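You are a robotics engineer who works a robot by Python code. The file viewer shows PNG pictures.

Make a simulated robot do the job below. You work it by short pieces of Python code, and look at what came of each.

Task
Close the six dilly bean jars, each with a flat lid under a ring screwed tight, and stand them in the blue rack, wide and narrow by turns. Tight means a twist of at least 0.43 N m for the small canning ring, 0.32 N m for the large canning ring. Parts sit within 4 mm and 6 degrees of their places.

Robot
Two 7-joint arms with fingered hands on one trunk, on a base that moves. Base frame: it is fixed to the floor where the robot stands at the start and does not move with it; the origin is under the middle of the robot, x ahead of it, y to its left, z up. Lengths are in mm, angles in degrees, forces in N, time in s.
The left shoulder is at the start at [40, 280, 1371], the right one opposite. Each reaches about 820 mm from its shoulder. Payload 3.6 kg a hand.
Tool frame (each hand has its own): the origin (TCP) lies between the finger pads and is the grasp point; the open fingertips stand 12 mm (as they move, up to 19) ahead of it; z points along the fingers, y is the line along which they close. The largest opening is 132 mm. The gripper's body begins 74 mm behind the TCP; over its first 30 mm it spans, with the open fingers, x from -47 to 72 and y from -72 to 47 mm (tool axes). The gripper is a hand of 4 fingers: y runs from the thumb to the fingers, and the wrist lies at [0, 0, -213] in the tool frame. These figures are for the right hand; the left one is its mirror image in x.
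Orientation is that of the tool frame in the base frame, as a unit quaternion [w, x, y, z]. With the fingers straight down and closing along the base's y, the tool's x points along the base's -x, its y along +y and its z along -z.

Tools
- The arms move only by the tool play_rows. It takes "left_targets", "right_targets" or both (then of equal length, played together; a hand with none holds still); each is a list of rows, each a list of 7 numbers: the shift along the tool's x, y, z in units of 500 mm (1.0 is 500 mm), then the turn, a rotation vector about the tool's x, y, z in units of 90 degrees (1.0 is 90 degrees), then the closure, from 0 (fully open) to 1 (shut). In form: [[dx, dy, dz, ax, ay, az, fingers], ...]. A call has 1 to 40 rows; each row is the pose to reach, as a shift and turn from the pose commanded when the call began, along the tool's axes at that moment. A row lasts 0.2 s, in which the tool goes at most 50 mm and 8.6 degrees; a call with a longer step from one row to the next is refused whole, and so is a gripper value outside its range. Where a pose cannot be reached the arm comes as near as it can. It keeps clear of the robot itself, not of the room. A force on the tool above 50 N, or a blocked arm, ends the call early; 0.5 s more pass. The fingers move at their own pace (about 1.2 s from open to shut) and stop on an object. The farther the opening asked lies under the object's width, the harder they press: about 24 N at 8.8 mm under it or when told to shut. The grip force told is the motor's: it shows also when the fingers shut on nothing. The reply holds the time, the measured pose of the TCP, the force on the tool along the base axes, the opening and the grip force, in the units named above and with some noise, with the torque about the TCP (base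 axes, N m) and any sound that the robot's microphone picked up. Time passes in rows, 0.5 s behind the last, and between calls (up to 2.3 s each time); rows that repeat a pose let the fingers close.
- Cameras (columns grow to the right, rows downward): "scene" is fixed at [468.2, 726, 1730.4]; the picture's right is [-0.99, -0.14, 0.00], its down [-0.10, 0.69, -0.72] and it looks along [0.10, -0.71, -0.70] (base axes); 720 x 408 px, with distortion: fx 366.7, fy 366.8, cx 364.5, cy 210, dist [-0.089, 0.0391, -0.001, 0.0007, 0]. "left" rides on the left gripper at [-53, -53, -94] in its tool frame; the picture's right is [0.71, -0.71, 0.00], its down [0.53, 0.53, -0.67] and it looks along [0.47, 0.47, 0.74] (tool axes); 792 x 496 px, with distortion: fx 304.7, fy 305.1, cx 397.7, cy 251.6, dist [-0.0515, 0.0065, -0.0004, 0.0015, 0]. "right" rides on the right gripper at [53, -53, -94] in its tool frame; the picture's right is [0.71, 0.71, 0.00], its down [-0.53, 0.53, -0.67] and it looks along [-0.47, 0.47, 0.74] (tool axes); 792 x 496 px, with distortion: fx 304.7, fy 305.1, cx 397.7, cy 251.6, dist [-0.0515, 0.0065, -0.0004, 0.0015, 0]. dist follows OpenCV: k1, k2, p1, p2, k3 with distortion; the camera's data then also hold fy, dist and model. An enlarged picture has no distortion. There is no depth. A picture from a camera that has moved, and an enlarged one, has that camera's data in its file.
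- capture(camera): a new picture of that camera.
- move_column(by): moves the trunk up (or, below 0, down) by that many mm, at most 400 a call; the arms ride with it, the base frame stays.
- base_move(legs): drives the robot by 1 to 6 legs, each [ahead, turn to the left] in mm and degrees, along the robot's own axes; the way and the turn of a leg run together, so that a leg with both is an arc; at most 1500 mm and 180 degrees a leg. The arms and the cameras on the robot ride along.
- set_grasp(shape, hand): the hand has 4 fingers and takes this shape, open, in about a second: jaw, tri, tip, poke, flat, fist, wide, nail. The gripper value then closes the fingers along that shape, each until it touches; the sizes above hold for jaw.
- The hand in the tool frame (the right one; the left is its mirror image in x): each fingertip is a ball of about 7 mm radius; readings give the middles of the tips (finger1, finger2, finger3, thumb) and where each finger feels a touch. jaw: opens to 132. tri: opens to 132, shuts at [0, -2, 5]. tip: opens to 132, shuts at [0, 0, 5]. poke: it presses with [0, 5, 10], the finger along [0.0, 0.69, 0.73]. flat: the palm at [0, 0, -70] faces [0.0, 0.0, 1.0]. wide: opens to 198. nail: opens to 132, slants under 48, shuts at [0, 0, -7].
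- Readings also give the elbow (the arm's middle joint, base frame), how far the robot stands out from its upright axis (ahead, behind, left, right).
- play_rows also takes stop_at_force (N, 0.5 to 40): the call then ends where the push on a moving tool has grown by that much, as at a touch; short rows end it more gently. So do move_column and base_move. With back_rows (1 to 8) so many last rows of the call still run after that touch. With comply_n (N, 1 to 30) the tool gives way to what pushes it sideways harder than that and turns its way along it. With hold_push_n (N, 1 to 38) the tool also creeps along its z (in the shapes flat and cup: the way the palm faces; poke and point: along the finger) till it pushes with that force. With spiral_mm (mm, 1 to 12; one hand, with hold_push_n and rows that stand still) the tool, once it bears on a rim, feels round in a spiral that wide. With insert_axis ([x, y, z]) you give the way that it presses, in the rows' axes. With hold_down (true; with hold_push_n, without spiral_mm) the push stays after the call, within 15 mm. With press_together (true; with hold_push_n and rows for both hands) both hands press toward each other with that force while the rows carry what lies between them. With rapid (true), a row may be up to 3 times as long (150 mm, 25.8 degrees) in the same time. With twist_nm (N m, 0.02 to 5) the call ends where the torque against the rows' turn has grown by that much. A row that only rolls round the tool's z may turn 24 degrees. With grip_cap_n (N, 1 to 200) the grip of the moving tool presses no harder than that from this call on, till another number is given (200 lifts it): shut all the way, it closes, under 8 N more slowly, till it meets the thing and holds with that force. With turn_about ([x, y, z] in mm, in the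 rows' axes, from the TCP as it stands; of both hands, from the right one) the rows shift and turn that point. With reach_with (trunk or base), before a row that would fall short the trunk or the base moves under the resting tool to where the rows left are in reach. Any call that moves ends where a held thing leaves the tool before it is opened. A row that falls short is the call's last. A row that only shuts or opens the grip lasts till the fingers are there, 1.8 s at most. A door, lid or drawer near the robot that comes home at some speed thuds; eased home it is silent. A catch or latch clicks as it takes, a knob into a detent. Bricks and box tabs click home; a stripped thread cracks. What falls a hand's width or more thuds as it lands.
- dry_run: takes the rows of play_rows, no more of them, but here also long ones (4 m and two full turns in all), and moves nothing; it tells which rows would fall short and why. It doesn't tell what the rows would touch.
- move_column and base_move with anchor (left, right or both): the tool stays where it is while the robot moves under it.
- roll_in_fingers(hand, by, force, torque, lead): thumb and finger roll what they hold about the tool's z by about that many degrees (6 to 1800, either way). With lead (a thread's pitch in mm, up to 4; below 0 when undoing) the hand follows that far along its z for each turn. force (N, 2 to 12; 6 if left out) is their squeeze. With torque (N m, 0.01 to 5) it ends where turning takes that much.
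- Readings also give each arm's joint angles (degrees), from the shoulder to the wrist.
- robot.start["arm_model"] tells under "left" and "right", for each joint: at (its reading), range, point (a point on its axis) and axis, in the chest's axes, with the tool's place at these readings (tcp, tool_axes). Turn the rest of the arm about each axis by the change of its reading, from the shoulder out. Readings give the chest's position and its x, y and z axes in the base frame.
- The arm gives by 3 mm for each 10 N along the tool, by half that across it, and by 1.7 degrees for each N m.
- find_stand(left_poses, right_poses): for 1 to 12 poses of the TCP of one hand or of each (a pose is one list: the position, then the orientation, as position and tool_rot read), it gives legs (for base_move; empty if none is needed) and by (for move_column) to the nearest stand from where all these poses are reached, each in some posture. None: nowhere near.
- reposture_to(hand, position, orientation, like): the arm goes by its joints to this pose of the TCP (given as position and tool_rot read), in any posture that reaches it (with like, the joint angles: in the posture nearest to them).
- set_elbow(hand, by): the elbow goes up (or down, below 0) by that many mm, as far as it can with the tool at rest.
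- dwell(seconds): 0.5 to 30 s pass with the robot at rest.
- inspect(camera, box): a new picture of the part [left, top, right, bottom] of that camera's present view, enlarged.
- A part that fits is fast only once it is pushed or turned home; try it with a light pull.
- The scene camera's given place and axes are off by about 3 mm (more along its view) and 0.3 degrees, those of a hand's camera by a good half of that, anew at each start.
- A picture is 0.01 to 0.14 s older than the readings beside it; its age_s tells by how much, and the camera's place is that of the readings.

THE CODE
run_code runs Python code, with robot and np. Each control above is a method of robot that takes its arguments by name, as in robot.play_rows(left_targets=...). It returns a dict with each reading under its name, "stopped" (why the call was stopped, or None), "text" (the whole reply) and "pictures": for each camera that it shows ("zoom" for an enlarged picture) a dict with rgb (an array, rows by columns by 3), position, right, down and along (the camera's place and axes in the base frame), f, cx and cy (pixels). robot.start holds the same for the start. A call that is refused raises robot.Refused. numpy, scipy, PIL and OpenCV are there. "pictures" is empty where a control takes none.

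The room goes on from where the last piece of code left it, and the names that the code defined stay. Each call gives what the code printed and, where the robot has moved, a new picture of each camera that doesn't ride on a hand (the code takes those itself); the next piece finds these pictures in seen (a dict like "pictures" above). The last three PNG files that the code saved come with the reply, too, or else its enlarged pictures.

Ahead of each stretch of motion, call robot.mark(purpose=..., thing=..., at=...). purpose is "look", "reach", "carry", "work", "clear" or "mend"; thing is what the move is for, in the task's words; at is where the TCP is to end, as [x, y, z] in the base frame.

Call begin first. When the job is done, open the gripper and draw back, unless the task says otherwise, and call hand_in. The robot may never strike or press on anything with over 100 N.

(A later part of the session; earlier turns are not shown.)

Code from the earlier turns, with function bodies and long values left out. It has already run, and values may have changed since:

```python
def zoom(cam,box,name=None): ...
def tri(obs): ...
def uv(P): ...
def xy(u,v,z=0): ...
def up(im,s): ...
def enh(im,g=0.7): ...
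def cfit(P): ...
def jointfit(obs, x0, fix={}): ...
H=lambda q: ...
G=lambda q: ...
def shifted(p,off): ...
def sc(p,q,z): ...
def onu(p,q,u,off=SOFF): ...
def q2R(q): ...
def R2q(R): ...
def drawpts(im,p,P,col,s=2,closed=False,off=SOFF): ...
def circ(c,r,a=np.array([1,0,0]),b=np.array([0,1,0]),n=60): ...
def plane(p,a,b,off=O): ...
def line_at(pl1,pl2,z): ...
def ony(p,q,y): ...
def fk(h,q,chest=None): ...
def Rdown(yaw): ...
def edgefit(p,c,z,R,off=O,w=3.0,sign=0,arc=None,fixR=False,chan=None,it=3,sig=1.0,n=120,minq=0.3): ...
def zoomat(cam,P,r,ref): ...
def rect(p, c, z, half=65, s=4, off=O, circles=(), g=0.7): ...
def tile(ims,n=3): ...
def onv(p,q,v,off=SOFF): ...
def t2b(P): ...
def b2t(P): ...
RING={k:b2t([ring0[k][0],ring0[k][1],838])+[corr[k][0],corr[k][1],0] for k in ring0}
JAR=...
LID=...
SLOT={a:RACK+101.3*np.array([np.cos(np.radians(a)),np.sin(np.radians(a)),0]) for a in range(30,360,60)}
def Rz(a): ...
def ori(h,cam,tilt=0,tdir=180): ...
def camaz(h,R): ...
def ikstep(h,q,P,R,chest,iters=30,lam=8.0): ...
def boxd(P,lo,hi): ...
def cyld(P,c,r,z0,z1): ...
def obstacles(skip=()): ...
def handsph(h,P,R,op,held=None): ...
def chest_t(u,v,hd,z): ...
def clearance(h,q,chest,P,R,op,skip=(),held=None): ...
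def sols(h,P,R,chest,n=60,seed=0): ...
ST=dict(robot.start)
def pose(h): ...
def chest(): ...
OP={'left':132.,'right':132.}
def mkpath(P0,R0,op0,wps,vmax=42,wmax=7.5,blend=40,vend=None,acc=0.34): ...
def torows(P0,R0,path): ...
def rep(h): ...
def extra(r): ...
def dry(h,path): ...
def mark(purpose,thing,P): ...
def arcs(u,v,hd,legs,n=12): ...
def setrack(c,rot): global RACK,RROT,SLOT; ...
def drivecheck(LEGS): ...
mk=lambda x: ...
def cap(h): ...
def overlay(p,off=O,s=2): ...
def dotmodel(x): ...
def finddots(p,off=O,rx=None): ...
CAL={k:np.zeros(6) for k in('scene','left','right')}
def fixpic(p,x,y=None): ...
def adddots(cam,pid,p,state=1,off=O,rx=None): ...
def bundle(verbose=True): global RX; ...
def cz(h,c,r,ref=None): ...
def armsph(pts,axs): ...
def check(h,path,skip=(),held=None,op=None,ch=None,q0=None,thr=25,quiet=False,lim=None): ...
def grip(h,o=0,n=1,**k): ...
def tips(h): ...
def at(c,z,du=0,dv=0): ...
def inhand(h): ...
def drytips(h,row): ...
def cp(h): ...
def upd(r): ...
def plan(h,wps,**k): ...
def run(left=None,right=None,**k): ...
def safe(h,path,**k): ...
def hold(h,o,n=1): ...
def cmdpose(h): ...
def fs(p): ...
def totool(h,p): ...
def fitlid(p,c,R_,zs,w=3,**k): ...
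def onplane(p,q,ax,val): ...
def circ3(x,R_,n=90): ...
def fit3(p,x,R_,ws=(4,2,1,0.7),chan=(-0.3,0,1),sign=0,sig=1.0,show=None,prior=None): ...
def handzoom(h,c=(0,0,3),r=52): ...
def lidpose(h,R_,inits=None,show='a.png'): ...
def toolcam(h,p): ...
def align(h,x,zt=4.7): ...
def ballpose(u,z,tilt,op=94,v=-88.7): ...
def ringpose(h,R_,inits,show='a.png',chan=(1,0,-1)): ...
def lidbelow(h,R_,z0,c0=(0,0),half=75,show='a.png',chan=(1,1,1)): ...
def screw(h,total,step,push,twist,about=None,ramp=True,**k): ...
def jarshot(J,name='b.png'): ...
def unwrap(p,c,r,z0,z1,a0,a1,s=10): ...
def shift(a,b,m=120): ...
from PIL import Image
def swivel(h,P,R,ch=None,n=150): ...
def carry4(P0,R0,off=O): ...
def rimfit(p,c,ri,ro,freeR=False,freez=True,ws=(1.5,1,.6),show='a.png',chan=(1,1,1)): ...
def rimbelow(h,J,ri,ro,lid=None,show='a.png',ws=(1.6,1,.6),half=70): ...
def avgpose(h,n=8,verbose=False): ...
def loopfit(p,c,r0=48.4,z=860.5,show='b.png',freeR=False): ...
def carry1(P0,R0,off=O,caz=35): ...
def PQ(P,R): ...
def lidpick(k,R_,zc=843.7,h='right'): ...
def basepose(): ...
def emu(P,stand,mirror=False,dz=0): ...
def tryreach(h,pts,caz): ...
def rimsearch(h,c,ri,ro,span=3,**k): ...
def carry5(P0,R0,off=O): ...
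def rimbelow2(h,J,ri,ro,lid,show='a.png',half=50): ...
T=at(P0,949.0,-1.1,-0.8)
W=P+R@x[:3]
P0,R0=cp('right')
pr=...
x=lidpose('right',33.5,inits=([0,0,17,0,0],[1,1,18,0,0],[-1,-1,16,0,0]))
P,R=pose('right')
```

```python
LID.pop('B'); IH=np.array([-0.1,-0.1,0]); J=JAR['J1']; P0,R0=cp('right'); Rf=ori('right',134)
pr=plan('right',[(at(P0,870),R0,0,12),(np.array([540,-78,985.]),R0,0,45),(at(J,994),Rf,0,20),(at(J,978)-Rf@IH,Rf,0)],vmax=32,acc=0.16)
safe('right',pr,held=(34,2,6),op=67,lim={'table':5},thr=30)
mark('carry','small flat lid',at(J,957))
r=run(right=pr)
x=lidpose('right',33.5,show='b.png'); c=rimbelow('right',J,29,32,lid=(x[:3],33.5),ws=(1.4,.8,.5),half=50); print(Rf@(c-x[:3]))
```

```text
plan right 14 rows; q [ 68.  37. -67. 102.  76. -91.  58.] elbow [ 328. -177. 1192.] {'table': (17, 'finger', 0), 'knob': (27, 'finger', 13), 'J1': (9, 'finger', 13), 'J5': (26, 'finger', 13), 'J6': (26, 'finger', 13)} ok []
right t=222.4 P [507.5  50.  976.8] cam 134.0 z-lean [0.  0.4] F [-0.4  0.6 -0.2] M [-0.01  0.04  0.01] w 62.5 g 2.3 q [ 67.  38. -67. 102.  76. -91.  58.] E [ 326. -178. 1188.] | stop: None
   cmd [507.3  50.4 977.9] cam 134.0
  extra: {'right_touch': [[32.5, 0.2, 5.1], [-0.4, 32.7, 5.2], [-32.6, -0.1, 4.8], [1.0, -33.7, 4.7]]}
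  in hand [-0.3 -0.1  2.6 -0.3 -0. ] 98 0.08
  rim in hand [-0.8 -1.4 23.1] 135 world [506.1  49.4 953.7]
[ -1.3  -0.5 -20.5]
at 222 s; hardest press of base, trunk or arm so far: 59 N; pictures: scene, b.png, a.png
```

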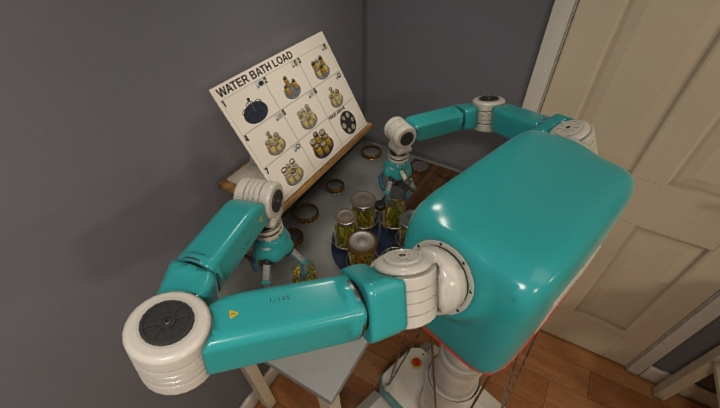

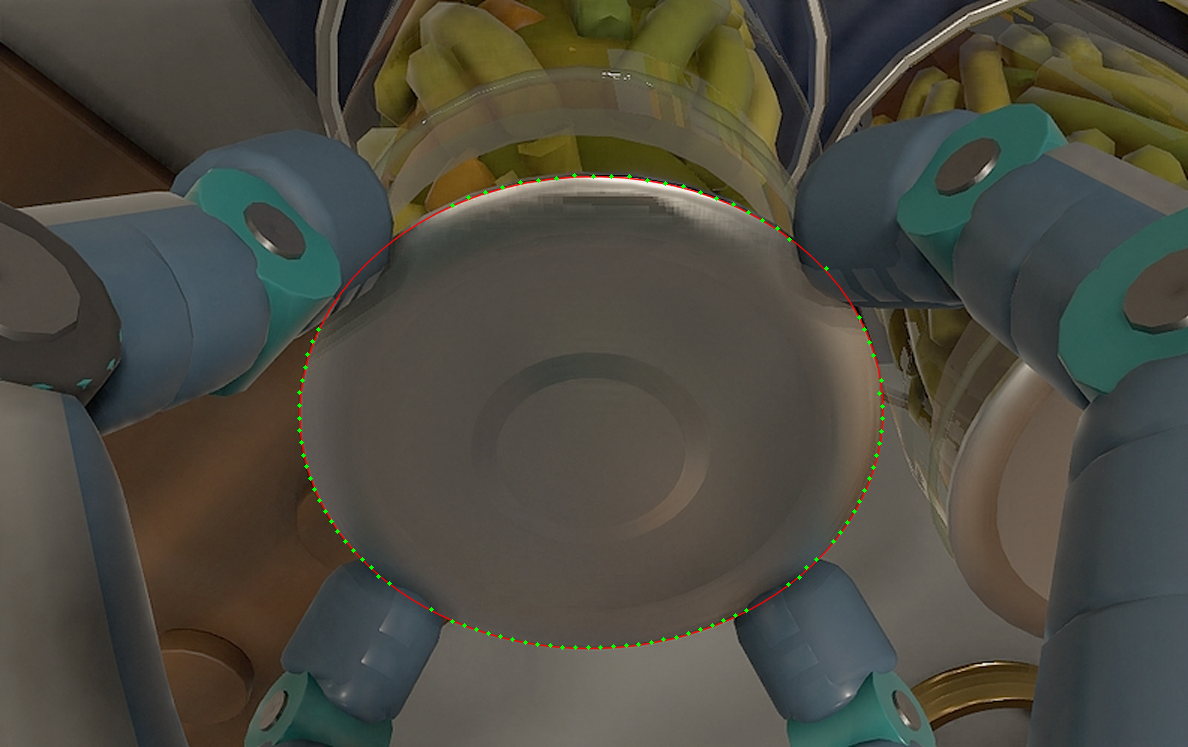

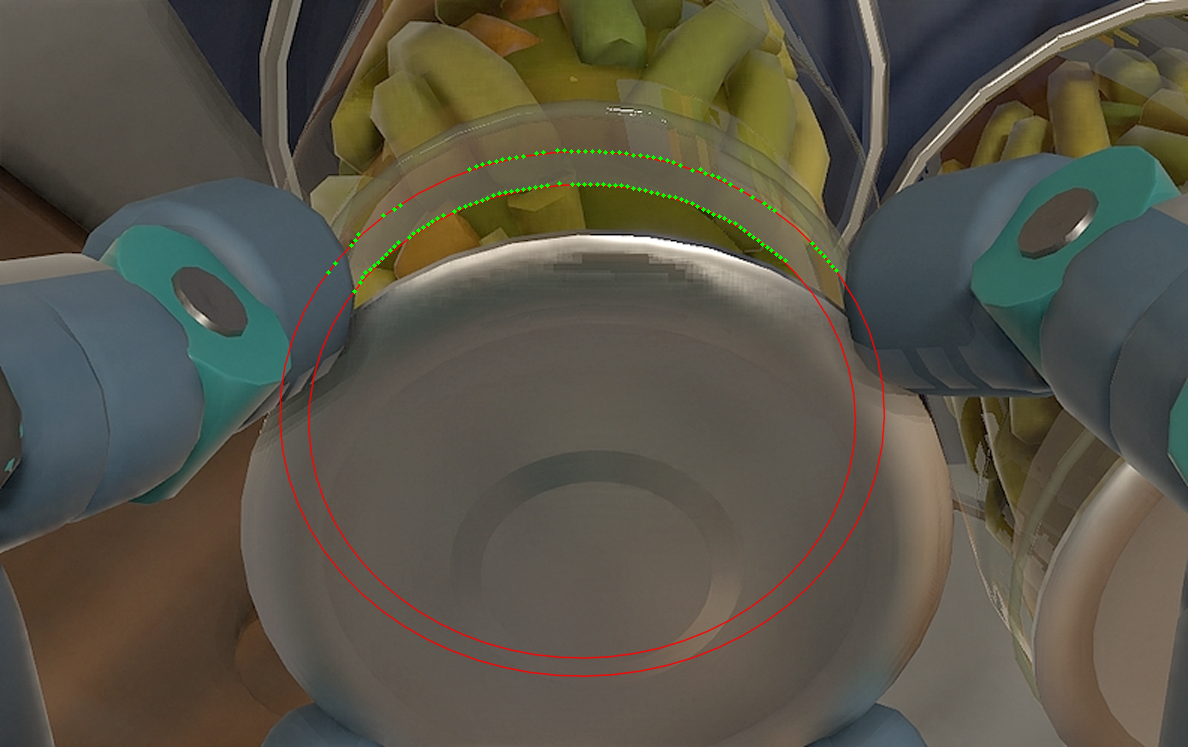

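```python
P0,R0=cp('right'); T=at(P0,956.8,-0.9,-0.4)
r=run(right=plan('right',[(at(T,966),R0,0,3),(T,R0,0)],vmax=7,acc=0.25))
x=lidpose('right',33.5,show='b.png'); P,R=pose('right'); W=P+R@x[:3]; print(W)
if W[2]<956.8:
    P0,R0=cp('right'); mark('clear','small flat lid',at(P0,985)); r=run(right=[(P0,R0,80)])
    x=lidpose('right',33.5,show='b.png'); P,R=pose('right'); print(P+R@x[:3])
    pz=cz('right',at(SLOT[270],860.5),62); xl=loopfit(pz,SLOT[270],r0=48.2,show='a.png')
```

```text
right t=224.1 P [506.5  50.6 956.3] cam 134.0 z-lean [0.  0.4] F [-0.7  0.1  1.1] M [-0.03 -0.    0.  ] w 61.8 g 2.1 q [ 66.  37. -68. 101.  74. -90.  58.] E [ 323. -180. 1181.] | stop: None
   cmd [506.4  50.  956.9] cam 134.0
  extra: {'right_touch': [[31.6, 0.3, 5.0], [0.0, 32.8, 4.7], [-32.3, 0.2, 5.4], [0.0, -31.5, 5.4]]}
  in hand [-0.6  0.1  1.9 -0.  -0.4] 100 0.07
[506.6  50.  954.4]
right t=225.2 P [506.4  50.4 955.8] cam 134.0 z-lean [0.  0.4] F [-0.4  0.7  0. ] M [ 0.02 -0.   -0.02] w 79.3 g 0.0 q [ 66.  37. -68. 101.  74. -90.  58.] E [ 323. -174. 1182.] | stop: None
   cmd [506.2  50.2 956.9] cam 134.0
  extra: {'left_mean force': [-0.03, -0.02, 0.31], 'right_mean force': [0.0, -0.23, 0.48]}
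  in hand [-0.4  0.2  1.2 -0.2 -0.3] 109 0.06
[506.6  50.  954.6]
  loop [504.4  51.1  48.2] 62
at 225 s; hardest press of base, trunk or arm so far: 59 N; pictures: scene, b.png, a.png
```

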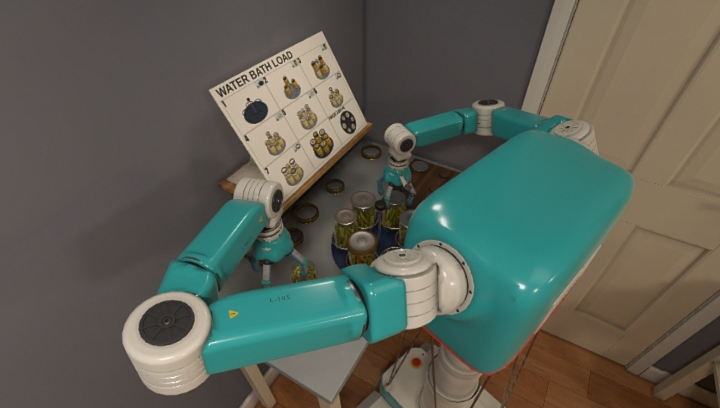

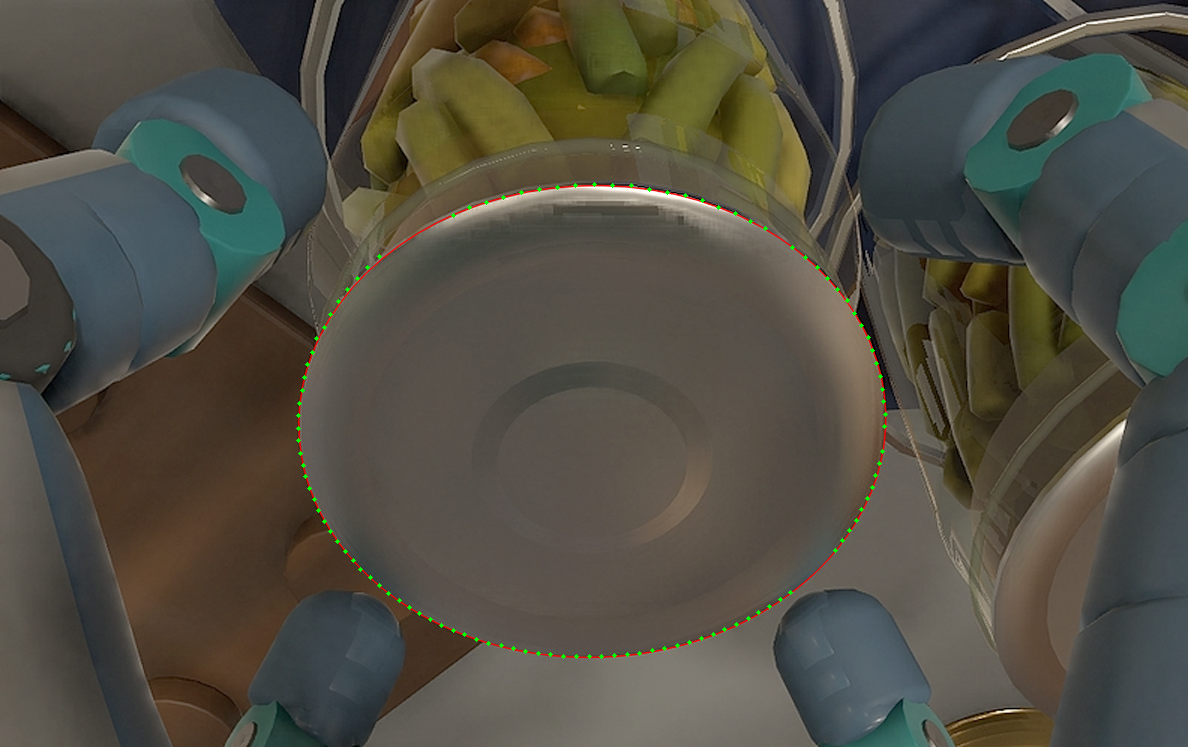

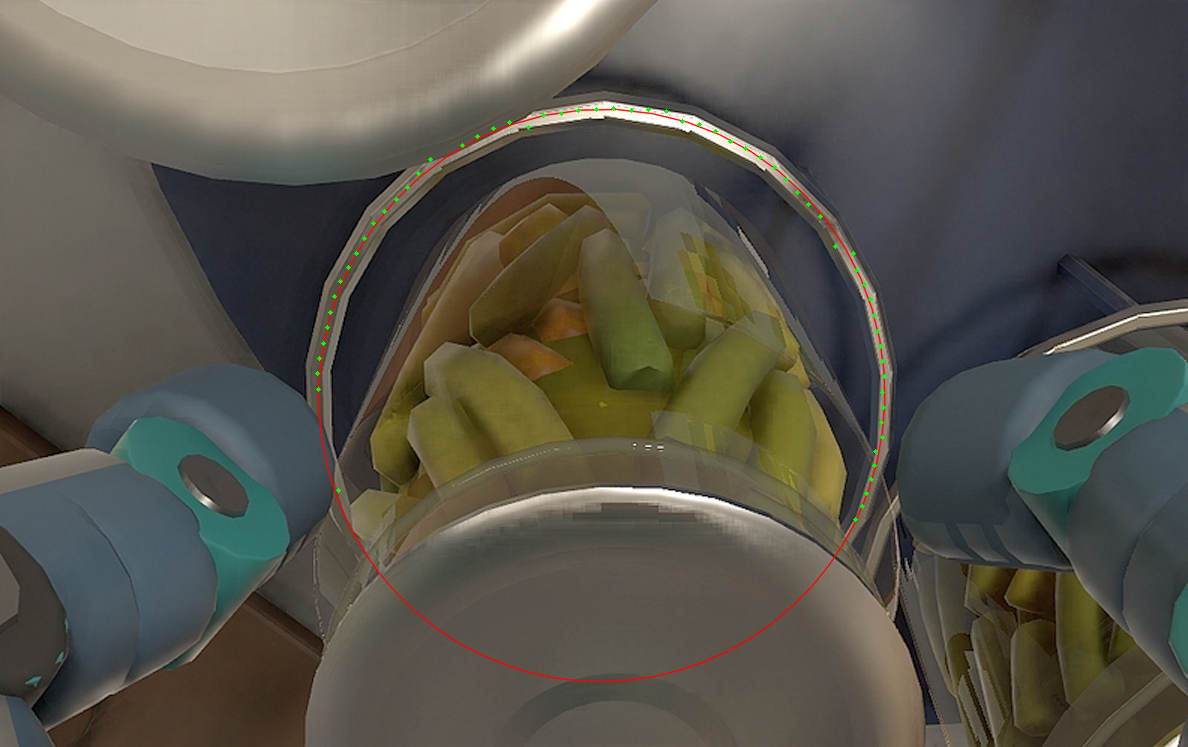

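```python
JAR['J1']=np.array([506.6,50.1,954.7])
zs=zoom('scene',[350,230,560,408]); Image.fromarray(enh(zs['rgb'])).resize((int(zs['rgb'].shape[1]*1.6),int(zs['rgb'].shape[0]*1.6))).save('a.png'); print(zs['rgb'].shape)
pL=fixpic(cap('left'),CAL['left']); Image.fromarray(enh(up(pL['rgb'],2))).save('b.png')
print(ST['stands out'],basepose(),chest()[0])
```

```text
(411, 720, 3)
[491.0, 260.0, 640.0, 449.0] (np.float64(139.75515015614525), np.float64(294.11735413748255), -18.2) [ 143.3  291.9 1256.4]
at 225 s; hardest press of base, trunk or arm so far: 59 N; pictures: a.png, b.png
```

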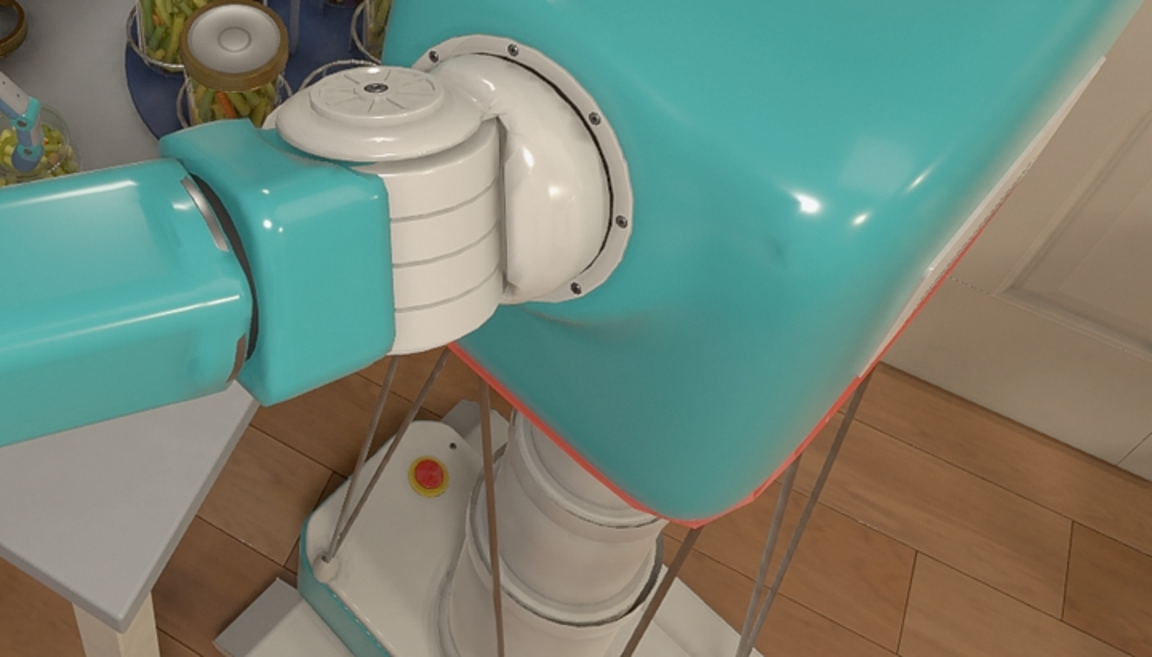

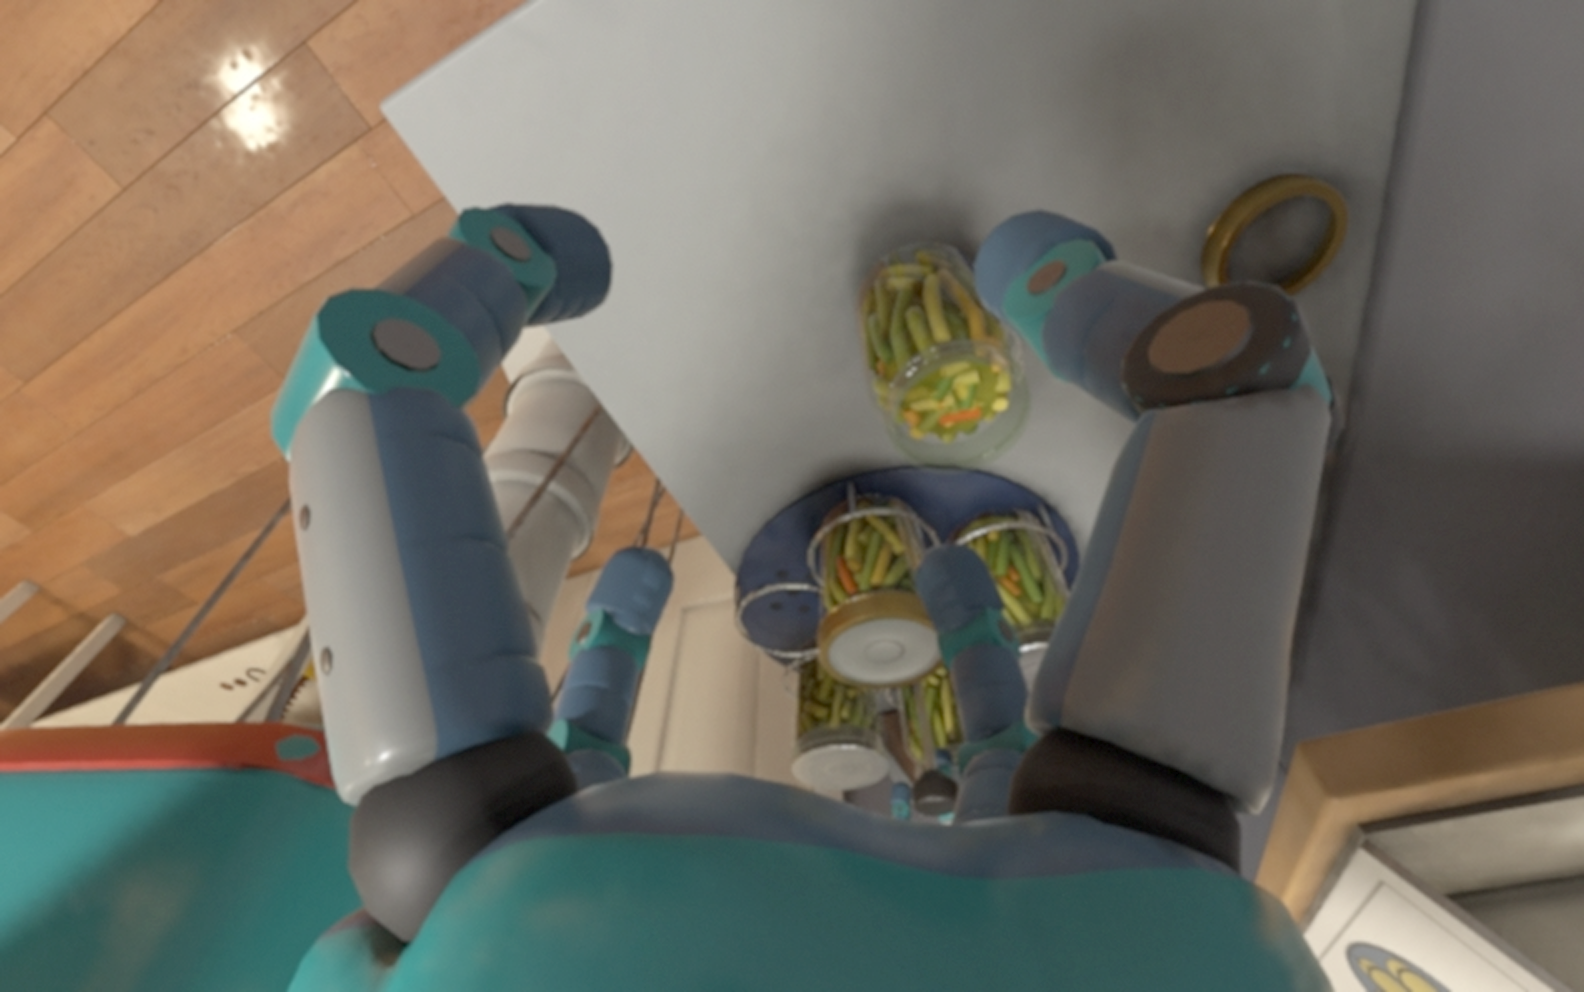

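```python
def standseq(leg,n=10):
    u,v,hd=basepose(); c0=chest()[0]; rel=Rz(-hd)@(c0-[u,v,0]); pv=np.array([u,v,0])+Rz(hd)@[76,0,0]; out=[]
    for i in range(n):
        pv=pv+Rz(hd+leg[1]/n/2)@[leg[0]/n,0,0]; hd+=leg[1]/n; o=pv-Rz(hd)@[76,0,0]; out.append((o+Rz(hd)@rel,Rz(hd)))
    return out
def basecheck(leg,anchor=(),held={},thr=60):
    for h in ('left','right'):
        q=np.array(ST[h+'_joint angles'],float); P,R=cp(h); worst={}
        for ch in standseq(leg):
            if h in anchor: q,e=ikstep(h,q,P,R,ch); T,Rt=P,R
            else: T,Rt,_,_=fk(h,q,ch); e=0
            c,pts=clearance(h,q,ch,T,Rt,max(OP[h],70),held=held.get(h))
            for k,(d,nm) in c.items():
                if k not in worst or d<worst[k][0]: worst[k]=(round(d),nm)
        print(h,'ends',T.round(0),'elbow',pts[3].round(0),'q',q.round(0),'e %.1f'%e,{k:v for k,v in worst.items() if v[0]<thr})
    print('chest',ch[0])
P0,R0=cp('right')
pr=plan('right',[(at(P0,986),R0,80,12),(np.array([520,-70,975.]),ori('right',125),80,50),(at(LID['F'],885,-8,12),ori('right',90),78)])
safe('right',pr,skip=('J1',),thr=40)
mark('reach','small flat lid',at(LID['F'],844))
r=run(right=pr)
basecheck([55,24.2],anchor=('right',))
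```

```text
plan right 11 rows; q [ 58.  48. -62.  52.  79. -76.  41.] elbow [ 270. -224. 1172.] {'knob': (22, 'finger', 0), 'J5': (17, 'finger', 0), 'J6': (18, 'finger', 0), 'lidF': (32, 'finger', 10)} ok []
right t=227.9 P [ 545.5 -273.4  885. ] cam 90.0 z-lean [-0.  -0.2] F [0.3 0.  0.8] M [ 0.03 -0.02  0.01] w 78.1 g 0.0 q [ 58.  48. -62.  52.  79. -76.  41.] E [ 268. -226. 1175.] | stop: None
   cmd [ 545.8 -273.6  884.9] cam 90.0
left ends [ 486.  636. 1088.] elbow [ 277.  837. 1328.] q [ 66.  92. -62. 132. -82.  83.  95.] e 0.0 {}
right ends [ 546. -274.  885.] elbow [ 325. -326. 1278.] q [ 19.  96. -57. 103.  88. -51.  66.] e 0.0 {'rightwall': (-20, 'elbow'), 'table': (52, 'finger'), 'lidF': (32, 'finger')}
chest [ 195.4  255.8 1258.7]
at 228 s; hardest press of base, trunk or arm so far: 59 N; pictures: scene
```

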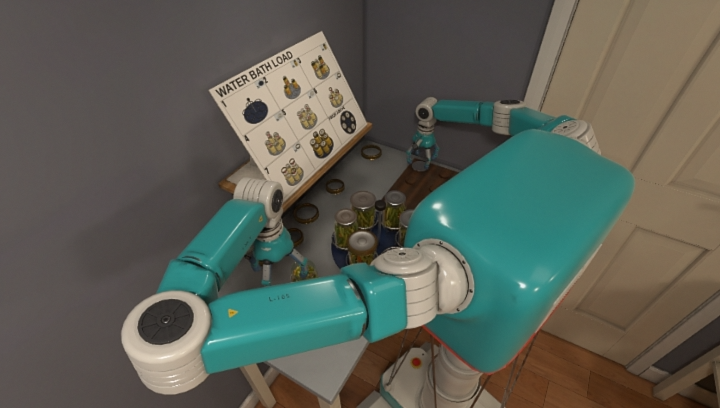

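```python
P0,R0=cp('right')
pr=plan('right',[(at(LID['F'],872),R0,78,8),(at(LID['F'],858),R0,78)],vmax=20)
safe('right',list(pr)+[(at(LID['F'],843),R0,78)],skip=('lidF',),thr=40,lim={'table':5})
r=run(right=pr)
x=lidpose('right',33.5,inits=([0,0,17,0,0],[1,1,18,0,0],[-1,-1,16,0,0])); P,R=pose('right'); print(P+R@x[:3])
y=lidpick('F',33.5,zc=843.8)
```

```text
plan right 5 rows; q [ 58.  39. -62.  34.  79. -71.  31.] elbow [ 298. -190. 1154.] {'rightwall': (34, 'wrist', 3), 'table': (10, 'finger', 4)} ok []
right t=229.0 P [ 553.6 -286.2  856.4] cam 90.0 z-lean [-0.  -0.2] F [ 0.8 -0.2 -0.7] M [-0.    0.03 -0.02] w 78.1 g 0.0 q [ 58.  41. -62.  38.  78. -73.  33.] E [ 293. -198. 1161.] | stop: None
   cmd [ 553.3 -285.6  858. ] cam 90.0
  in hand [ 0.2 -1.3 15.7 -0.1  0.1] 120 0.05
[ 552.9 -285.2  840.7]
right t=230.1 P [ 555.1 -286.6  844.5] cam 90.0 z-lean [-0.  -0.2] F [ 0.4 -0.2 -0.5] M [0.04 0.01 0.  ] w 78.1 g 0.0 q [ 58.  39. -61.  34.  78. -72.  31.] E [ 296. -191. 1152.] | stop: None
   cmd [ 553.4 -285.1  843.9] cam 90.0
  in hand [-0.1 -1.5  2.3 -0.1  0.1] 120 0.04
lid at [ 554.  -285.6  842.1]
right t=231.3 P [ 555.  -286.7  844.8] cam 90.0 z-lean [-0.1 -0.2] F [-0.3  1.1 -0.1] M [-0.01 -0.   -0.02] w 61.2 g 1.9 q [ 58.  39. -61.  34.  78. -72.  31.] E [ 296. -191. 1152.] | stop: None
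  extra: {'left_mean force': [-0.14, -0.39, -0.11], 'right_mean force': [-0.15, -0.08, 0.23], 'right_touch': [[34.2, 1.0, 4.7], [0.5, 34.6, 6.1], [-33.5, -0.5, 6.3], [1.1, -32.1, 6.4]]}
  tips [[39.6, -0.2, 6.0], [0.1, 39.3, 6.0], [-37.8, -0.7, 5.7], [-0.5, -37.2, 5.1]] centre [0.9 1. ] R-7 31.5 world [ 556.4 -286.8  844.8]
  in hand [0.2 0.9 2.6 0.1 0.1] 99 0.05
touch z [4.7 6.1 6.3 6.4]
at 231 s; hardest press of base, trunk or arm so far: 59 N; pictures: scene, a.png
```

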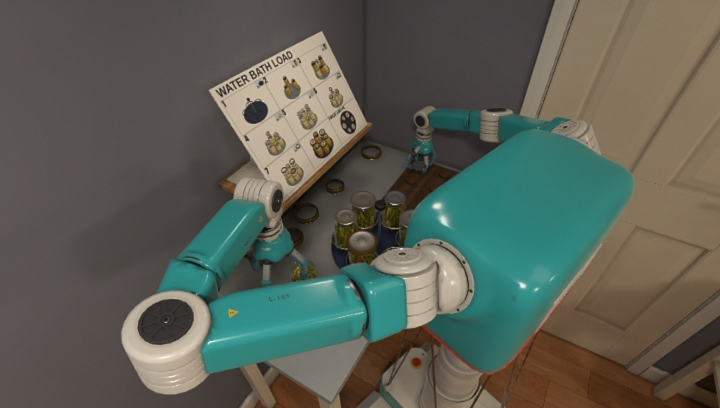

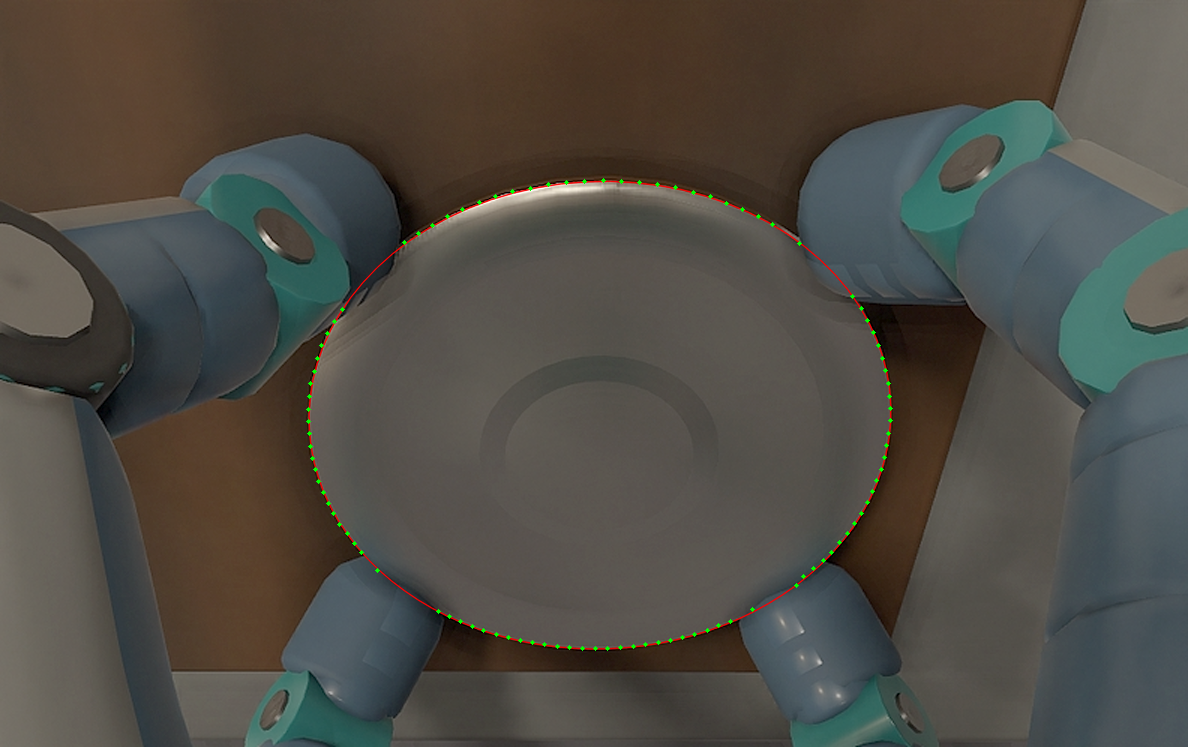

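```python
LID.pop('F'); P0,R0=cp('right')
pr=plan('right',[(at(P0,868),R0,0,12),(np.array([500,-150,960.]),ori('right',95),0,50),(np.array([455,0,1040.]),ori('right',102),0,50),(np.array([448,115,1045.]),ori('right',108),0)],vmax=36,acc=0.16)
safe('right',pr,held=(34,2,6),op=67,lim={'table':5},thr=40)
mark('carry','small flat lid',at(JAR['J3'],951))
r=run(right=pr)
x=lidpose('right',33.5,show='b.png')
basecheck([55,24.2],held={'right':(34,2,6)})
```

```text
plan right 19 rows; q [  72.   33.  -63.  116.   82. -100.  103.] elbow [ 350. -154. 1212.] {'rightwall': (34, 'wrist', 0), 'table': (18, 'finger', 0), 'knob': (32, 'finger', 18)} ok []
right t=235.6 P [ 449.6  114.3 1046.5] cam 108.2 z-lean [-0.3 -0.2] F [-0.7  0.1  0.2] M [-0.01  0.04  0.  ] w 62.0 g 1.9 q [  73.   33.  -63.  116.   82. -100.  103.] E [ 350. -154. 1216.] | stop: None
   cmd [ 448.   114.9 1044.9] cam 108.0
  extra: {'right_touch': [[34.6, 0.5, 4.8], [-0.8, 34.0, 5.2], [-32.4, 0.1, 5.0], [1.1, -31.5, 5.5]]}
  in hand [0.5 1.  2.1 0.2 0.1] 92 0.06
left ends [ 486.  636. 1088.] elbow [ 277.  837. 1328.] q [ 66.  92. -62. 132. -82.  83.  95.] e 0.0 {}
right ends [ 547.  219. 1050.] elbow [ 567.  -66. 1220.] q [  73.   33.  -63.  116.   82. -100.  103.] e 0.0 {'shelf': (48, 'finger'), 'knob': (28, 'finger')}
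chest [ 195.4  255.8 1259. ]
at 236 s; hardest press of base, trunk or arm so far: 59 N; pictures: scene, b.png
```

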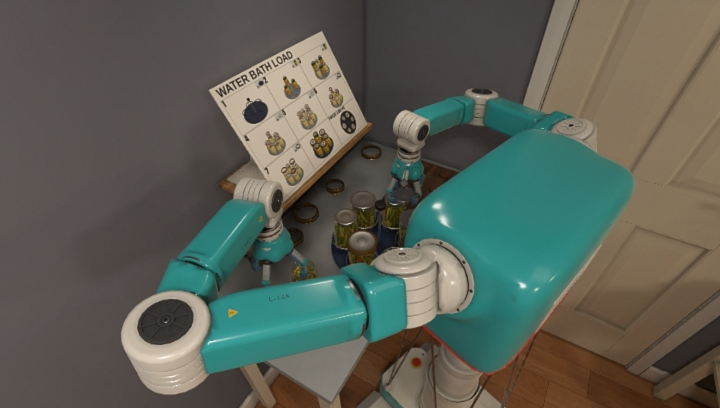

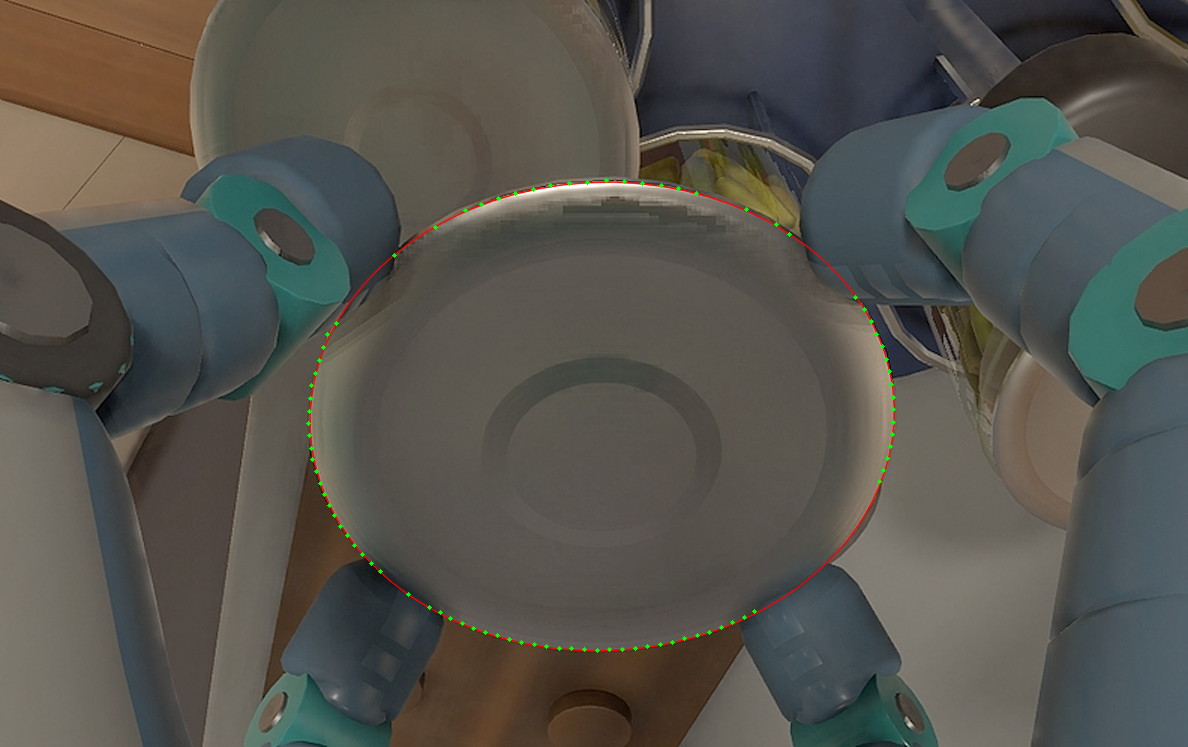

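```python
r=upd(robot.base_move(legs=[[55,24.2]])); rep('left'); rep('right'); extra(r); print(basepose(),chest()[0],cp('left')[0],cp('right')[0])
x=lidpose('right',33.5,show='b.png')
IH=np.array([0.5,0.9,0]); J=JAR['J3']; P0,R0=cp('right'); Rf=ori('right',135)
pr=plan('right',[(np.array([590,385,1000.]),Rf,0,40),(at(J,988),Rf,0,10),(at(J,972)-Rf@IH,Rf,0)],vmax=34,acc=0.2)
check('right',pr,held=(34,2,6),op=67,thr=40)
print(robot.dry_run(right_targets=torows(P0,R0,list(pr)+[(at(J,950,0,4),Rf,0)]))['text'].split('\n')[0])
```

```text
left t=237.6 P [ 489.9  650.2 1085.1] cam 90.1 z-lean [ 0.1 -0.1] F [-0.2 -0.1 -0.6] M [ 0.01  0.   -0.01] w 90.6 g 0.0 q [ 66.  92. -62. 132. -82.  83.  95.] E [ 281.  852. 1326.] | stop: None
right t=237.6 P [ 549.   232.8 1046.5] cam 132.2 z-lean [-0.1 -0.1] F [0.6 1.1 0.9] M [-0.02 -0.04  0.  ] w 61.3 g 2.0 q [  73.   33.  -63.  116.   82. -100.  103.] E [ 567.  -52. 1217.] | stop: None
  extra: {'right_touch': [[34.6, 2.1, 4.8], [0.0, 33.9, 4.8], [-33.3, 0.6, 4.7], [1.2, -31.6, 5.7]]}
(np.float64(196.69819079667704), np.float64(267.5920808568782), 5.799999999999999) [ 200.3  270.1 1259.1] [ 489.7  650.3 1083.1] [ 549.  233. 1045.]
  in hand [ 0.3  0.7  2.2 -0.5  0.4] 90 0.10
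 plan right 10 rows; q [ 80.  -0. -71.  64.  75. -88.  84.] elbow [ 541.  131. 1200.] {'shelf': (18, 'palm', 7), 'card': (32, 'neck', 9), 'J3': (9, 'finger', 9)} ok []
every row is in reach
at 238 s; hardest press of base, trunk or arm so far: 59 N; pictures: scene, b.png
```

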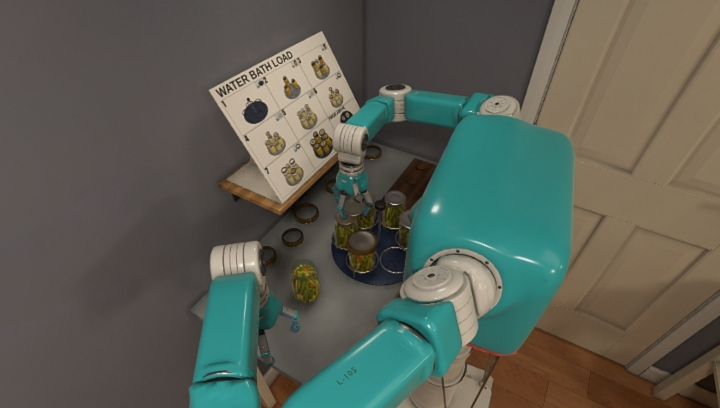

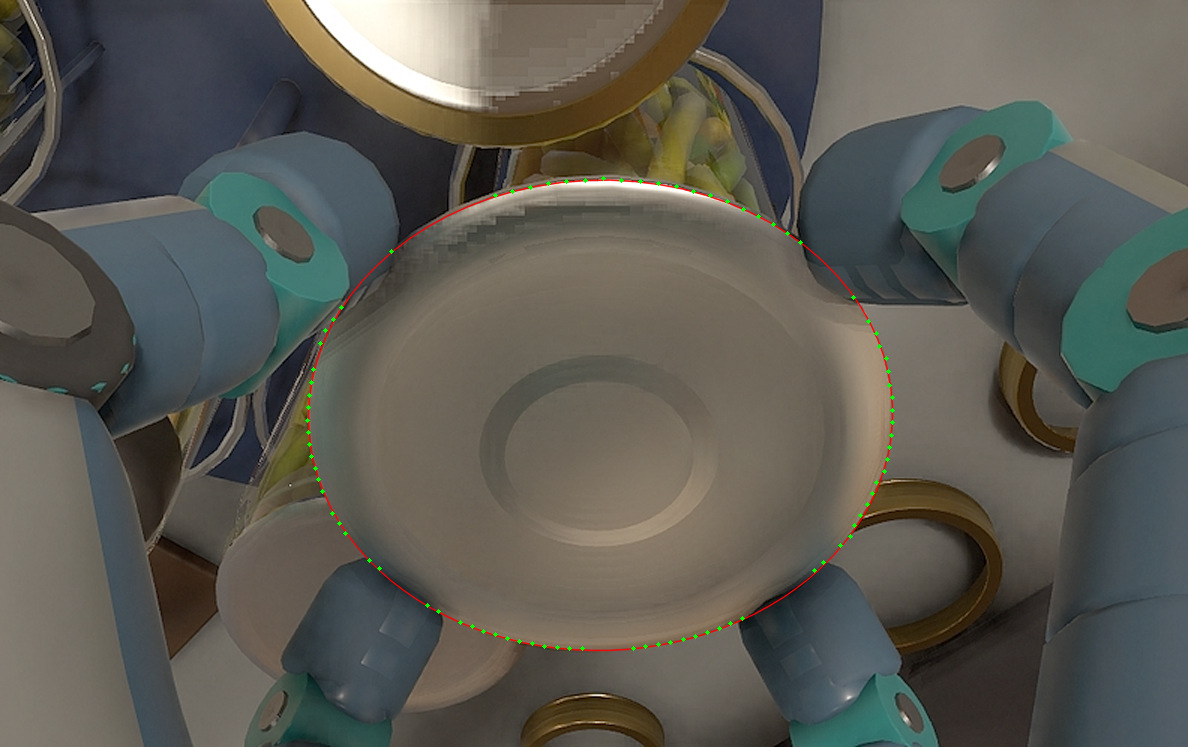

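```python
safe('right',pr,held=(34,2,6),op=67)
r=run(right=pr)
x=lidpose('right',33.5,show='b.png'); c=rimbelow('right',J,29,32,lid=(x[:3],33.5),ws=(1.4,.8,.5),half=50); print(Rf@(c-x[:3]))
```

```text
plan right 10 rows; q [ 80.  -0. -71.  64.  75. -88.  84.] elbow [ 541.  131. 1200.] {'shelf': (18, 'palm', 7), 'J3': (9, 'finger', 9)} ok []
right t=240.1 P [598.5 413.4 973.1] cam 134.8 z-lean [ 0.1 -0.1] F [0.2 0.3 0. ] M [-0.   -0.05  0.02] w 61.2 g 1.8 q [ 80.  -0. -70.  65.  74. -89.  84.] E [ 541.  127. 1197.] | stop: None
   cmd [598.1 414.  972.1] cam 135.0
  extra: {'right_touch': [[35.0, 0.9, 4.3], [0.0, 34.3, 4.8], [-32.2, 0.3, 4.5], [0.3, -32.4, 6.6]]}
  in hand [0.5 0.6 2.5 0.7 1.4] 83 0.11
  rim in hand [ 0.2  0.1 25.9] 137 world [598.6 413.5 947.2]
[ -0.5  -0.3 -23.4]
at 240 s; hardest press of base, trunk or arm so far: 59 N; pictures: scene, b.png, a.png
```

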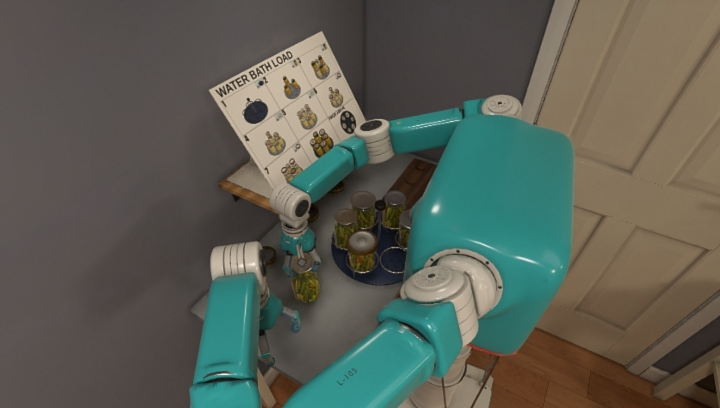

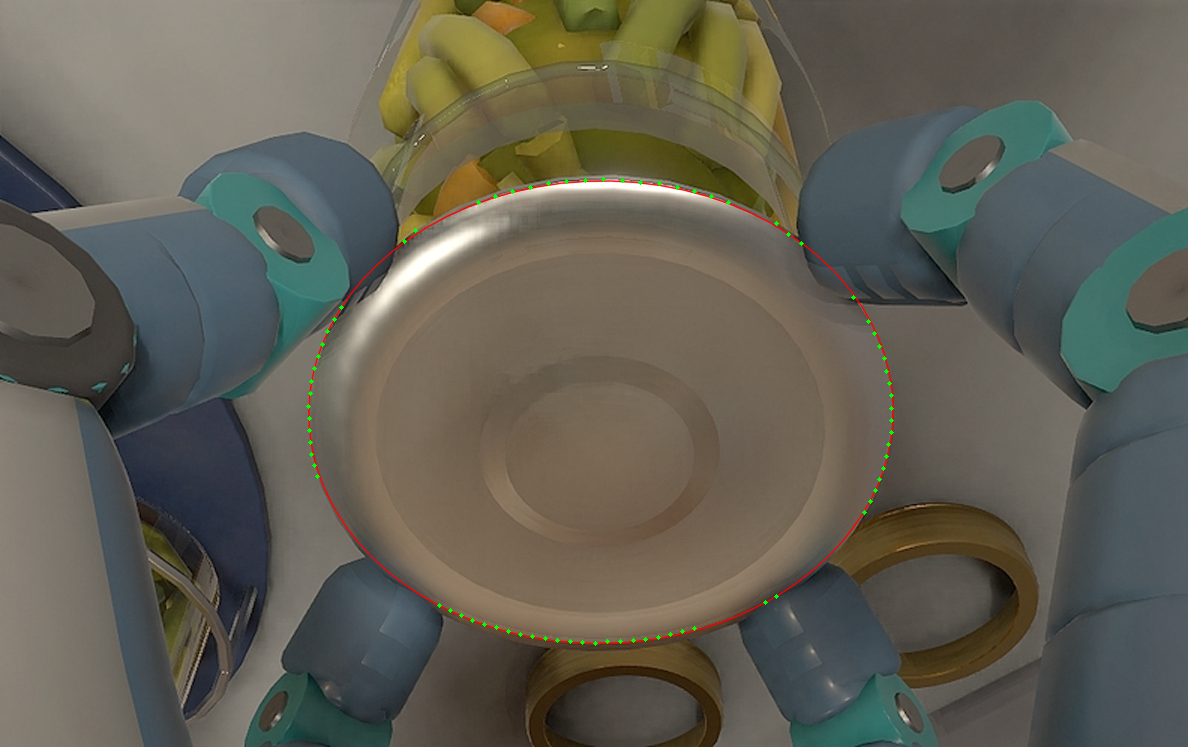

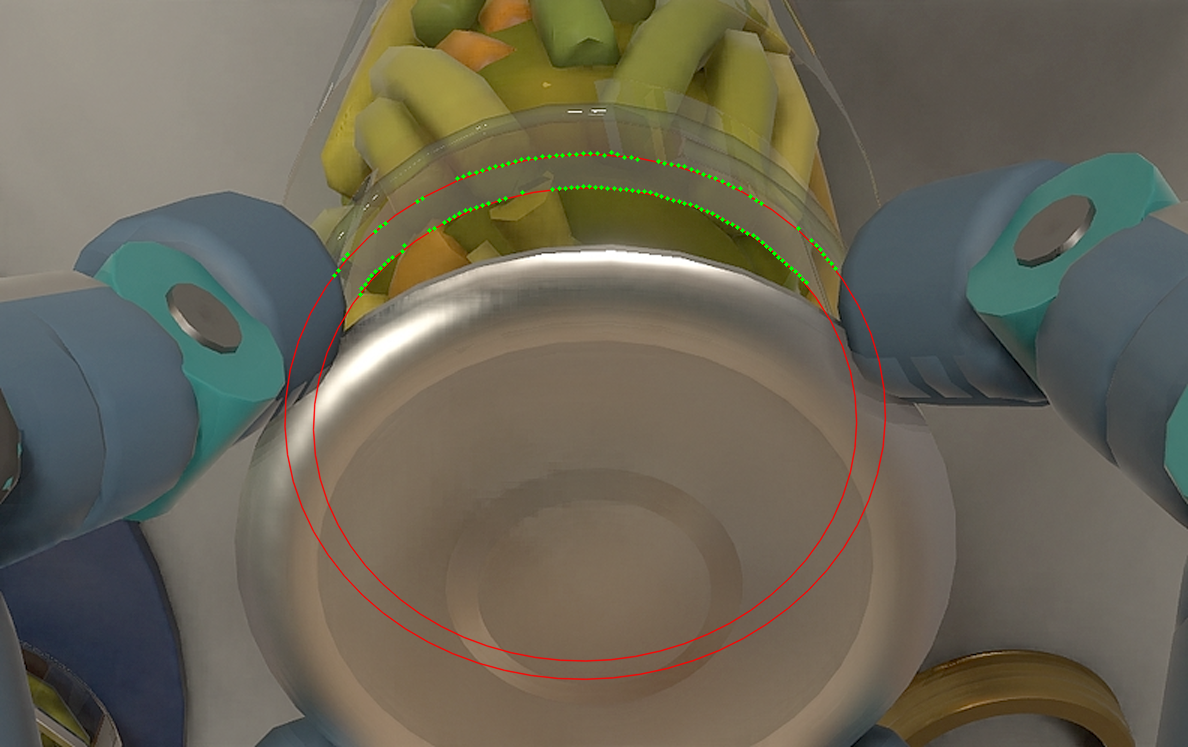

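```python
P0,R0=cp('right'); T=at(P0,950.2,-0.3,-0.4)
r=run(right=plan('right',[(at(T,960),R0,0,3),(T,R0,0)],vmax=7,acc=0.25))
x=lidpose('right',33.5,show='b.png'); P,R=pose('right'); W=P+R@x[:3]; print(W)
if W[2]<950.2:
    P0,R0=cp('right'); mark('clear','small flat lid',at(P0,985)); r=run(right=[(P0,R0,80)])
    x=lidpose('right',33.5,show='b.png'); P,R=pose('right'); print(P+R@x[:3])
for k in ('r1','r2'):
    xr=rimfit(cz('right',RING[k],48),RING[k],28.8,34.5,freez=False,ws=(3,2,1,.6),show='a.png' if k=='r2' else 'c.png',chan=(1,0,-1))
```

```text
right t=241.7 P [597.8 414.3 950.5] cam 134.8 z-lean [ 0.1 -0.1] F [0.7 0.6 0.2] M [ 0.02  0.03 -0.01] w 61.2 g 1.8 q [ 78.  -1. -71.  63.  72. -87.  84.] E [ 533.  131. 1190.] | stop: None
   cmd [597.8 413.6 950.1] cam 135.0
  extra: {'right_touch': [[33.5, 0.6, 5.1], [0.1, 34.4, 5.5], [-32.1, -0.6, 5.4], [1.4, -32.1, 6.3]]}
  in hand [0.5 0.5 2.4 0.6 1.6] 78 0.11
[598.3 414.8 948.1]
right t=242.9 P [597.4 414.5 950.6] cam 134.8 z-lean [ 0.1 -0.1] F [ 0.6 -0.1  0.1] M [0.02 0.04 0.01] w 80.9 g 0.1 q [ 78.  -2. -71.  63.  72. -87.  84.] E [ 533.  131. 1190.] | stop: None
   cmd [597.8 413.6 950.1] cam 135.0
  extra: {'left_mean force': [0.07, 0.17, 0.05], 'right_mean force': [-0.08, -0.3, 0.01]}
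  in hand [ 0.2  0.7  3.1  0.2 -0. ] 102 0.08
[598.1 414.7 947.5]
  rim [799.8 372.4 835.6  28.8  34.5] 97
  rim [771.7 263.  835.6  28.8  34.5] 59
at 243 s; hardest press of base, trunk or arm so far: 59 N; pictures: scene, b.png, c.png, a.png
```

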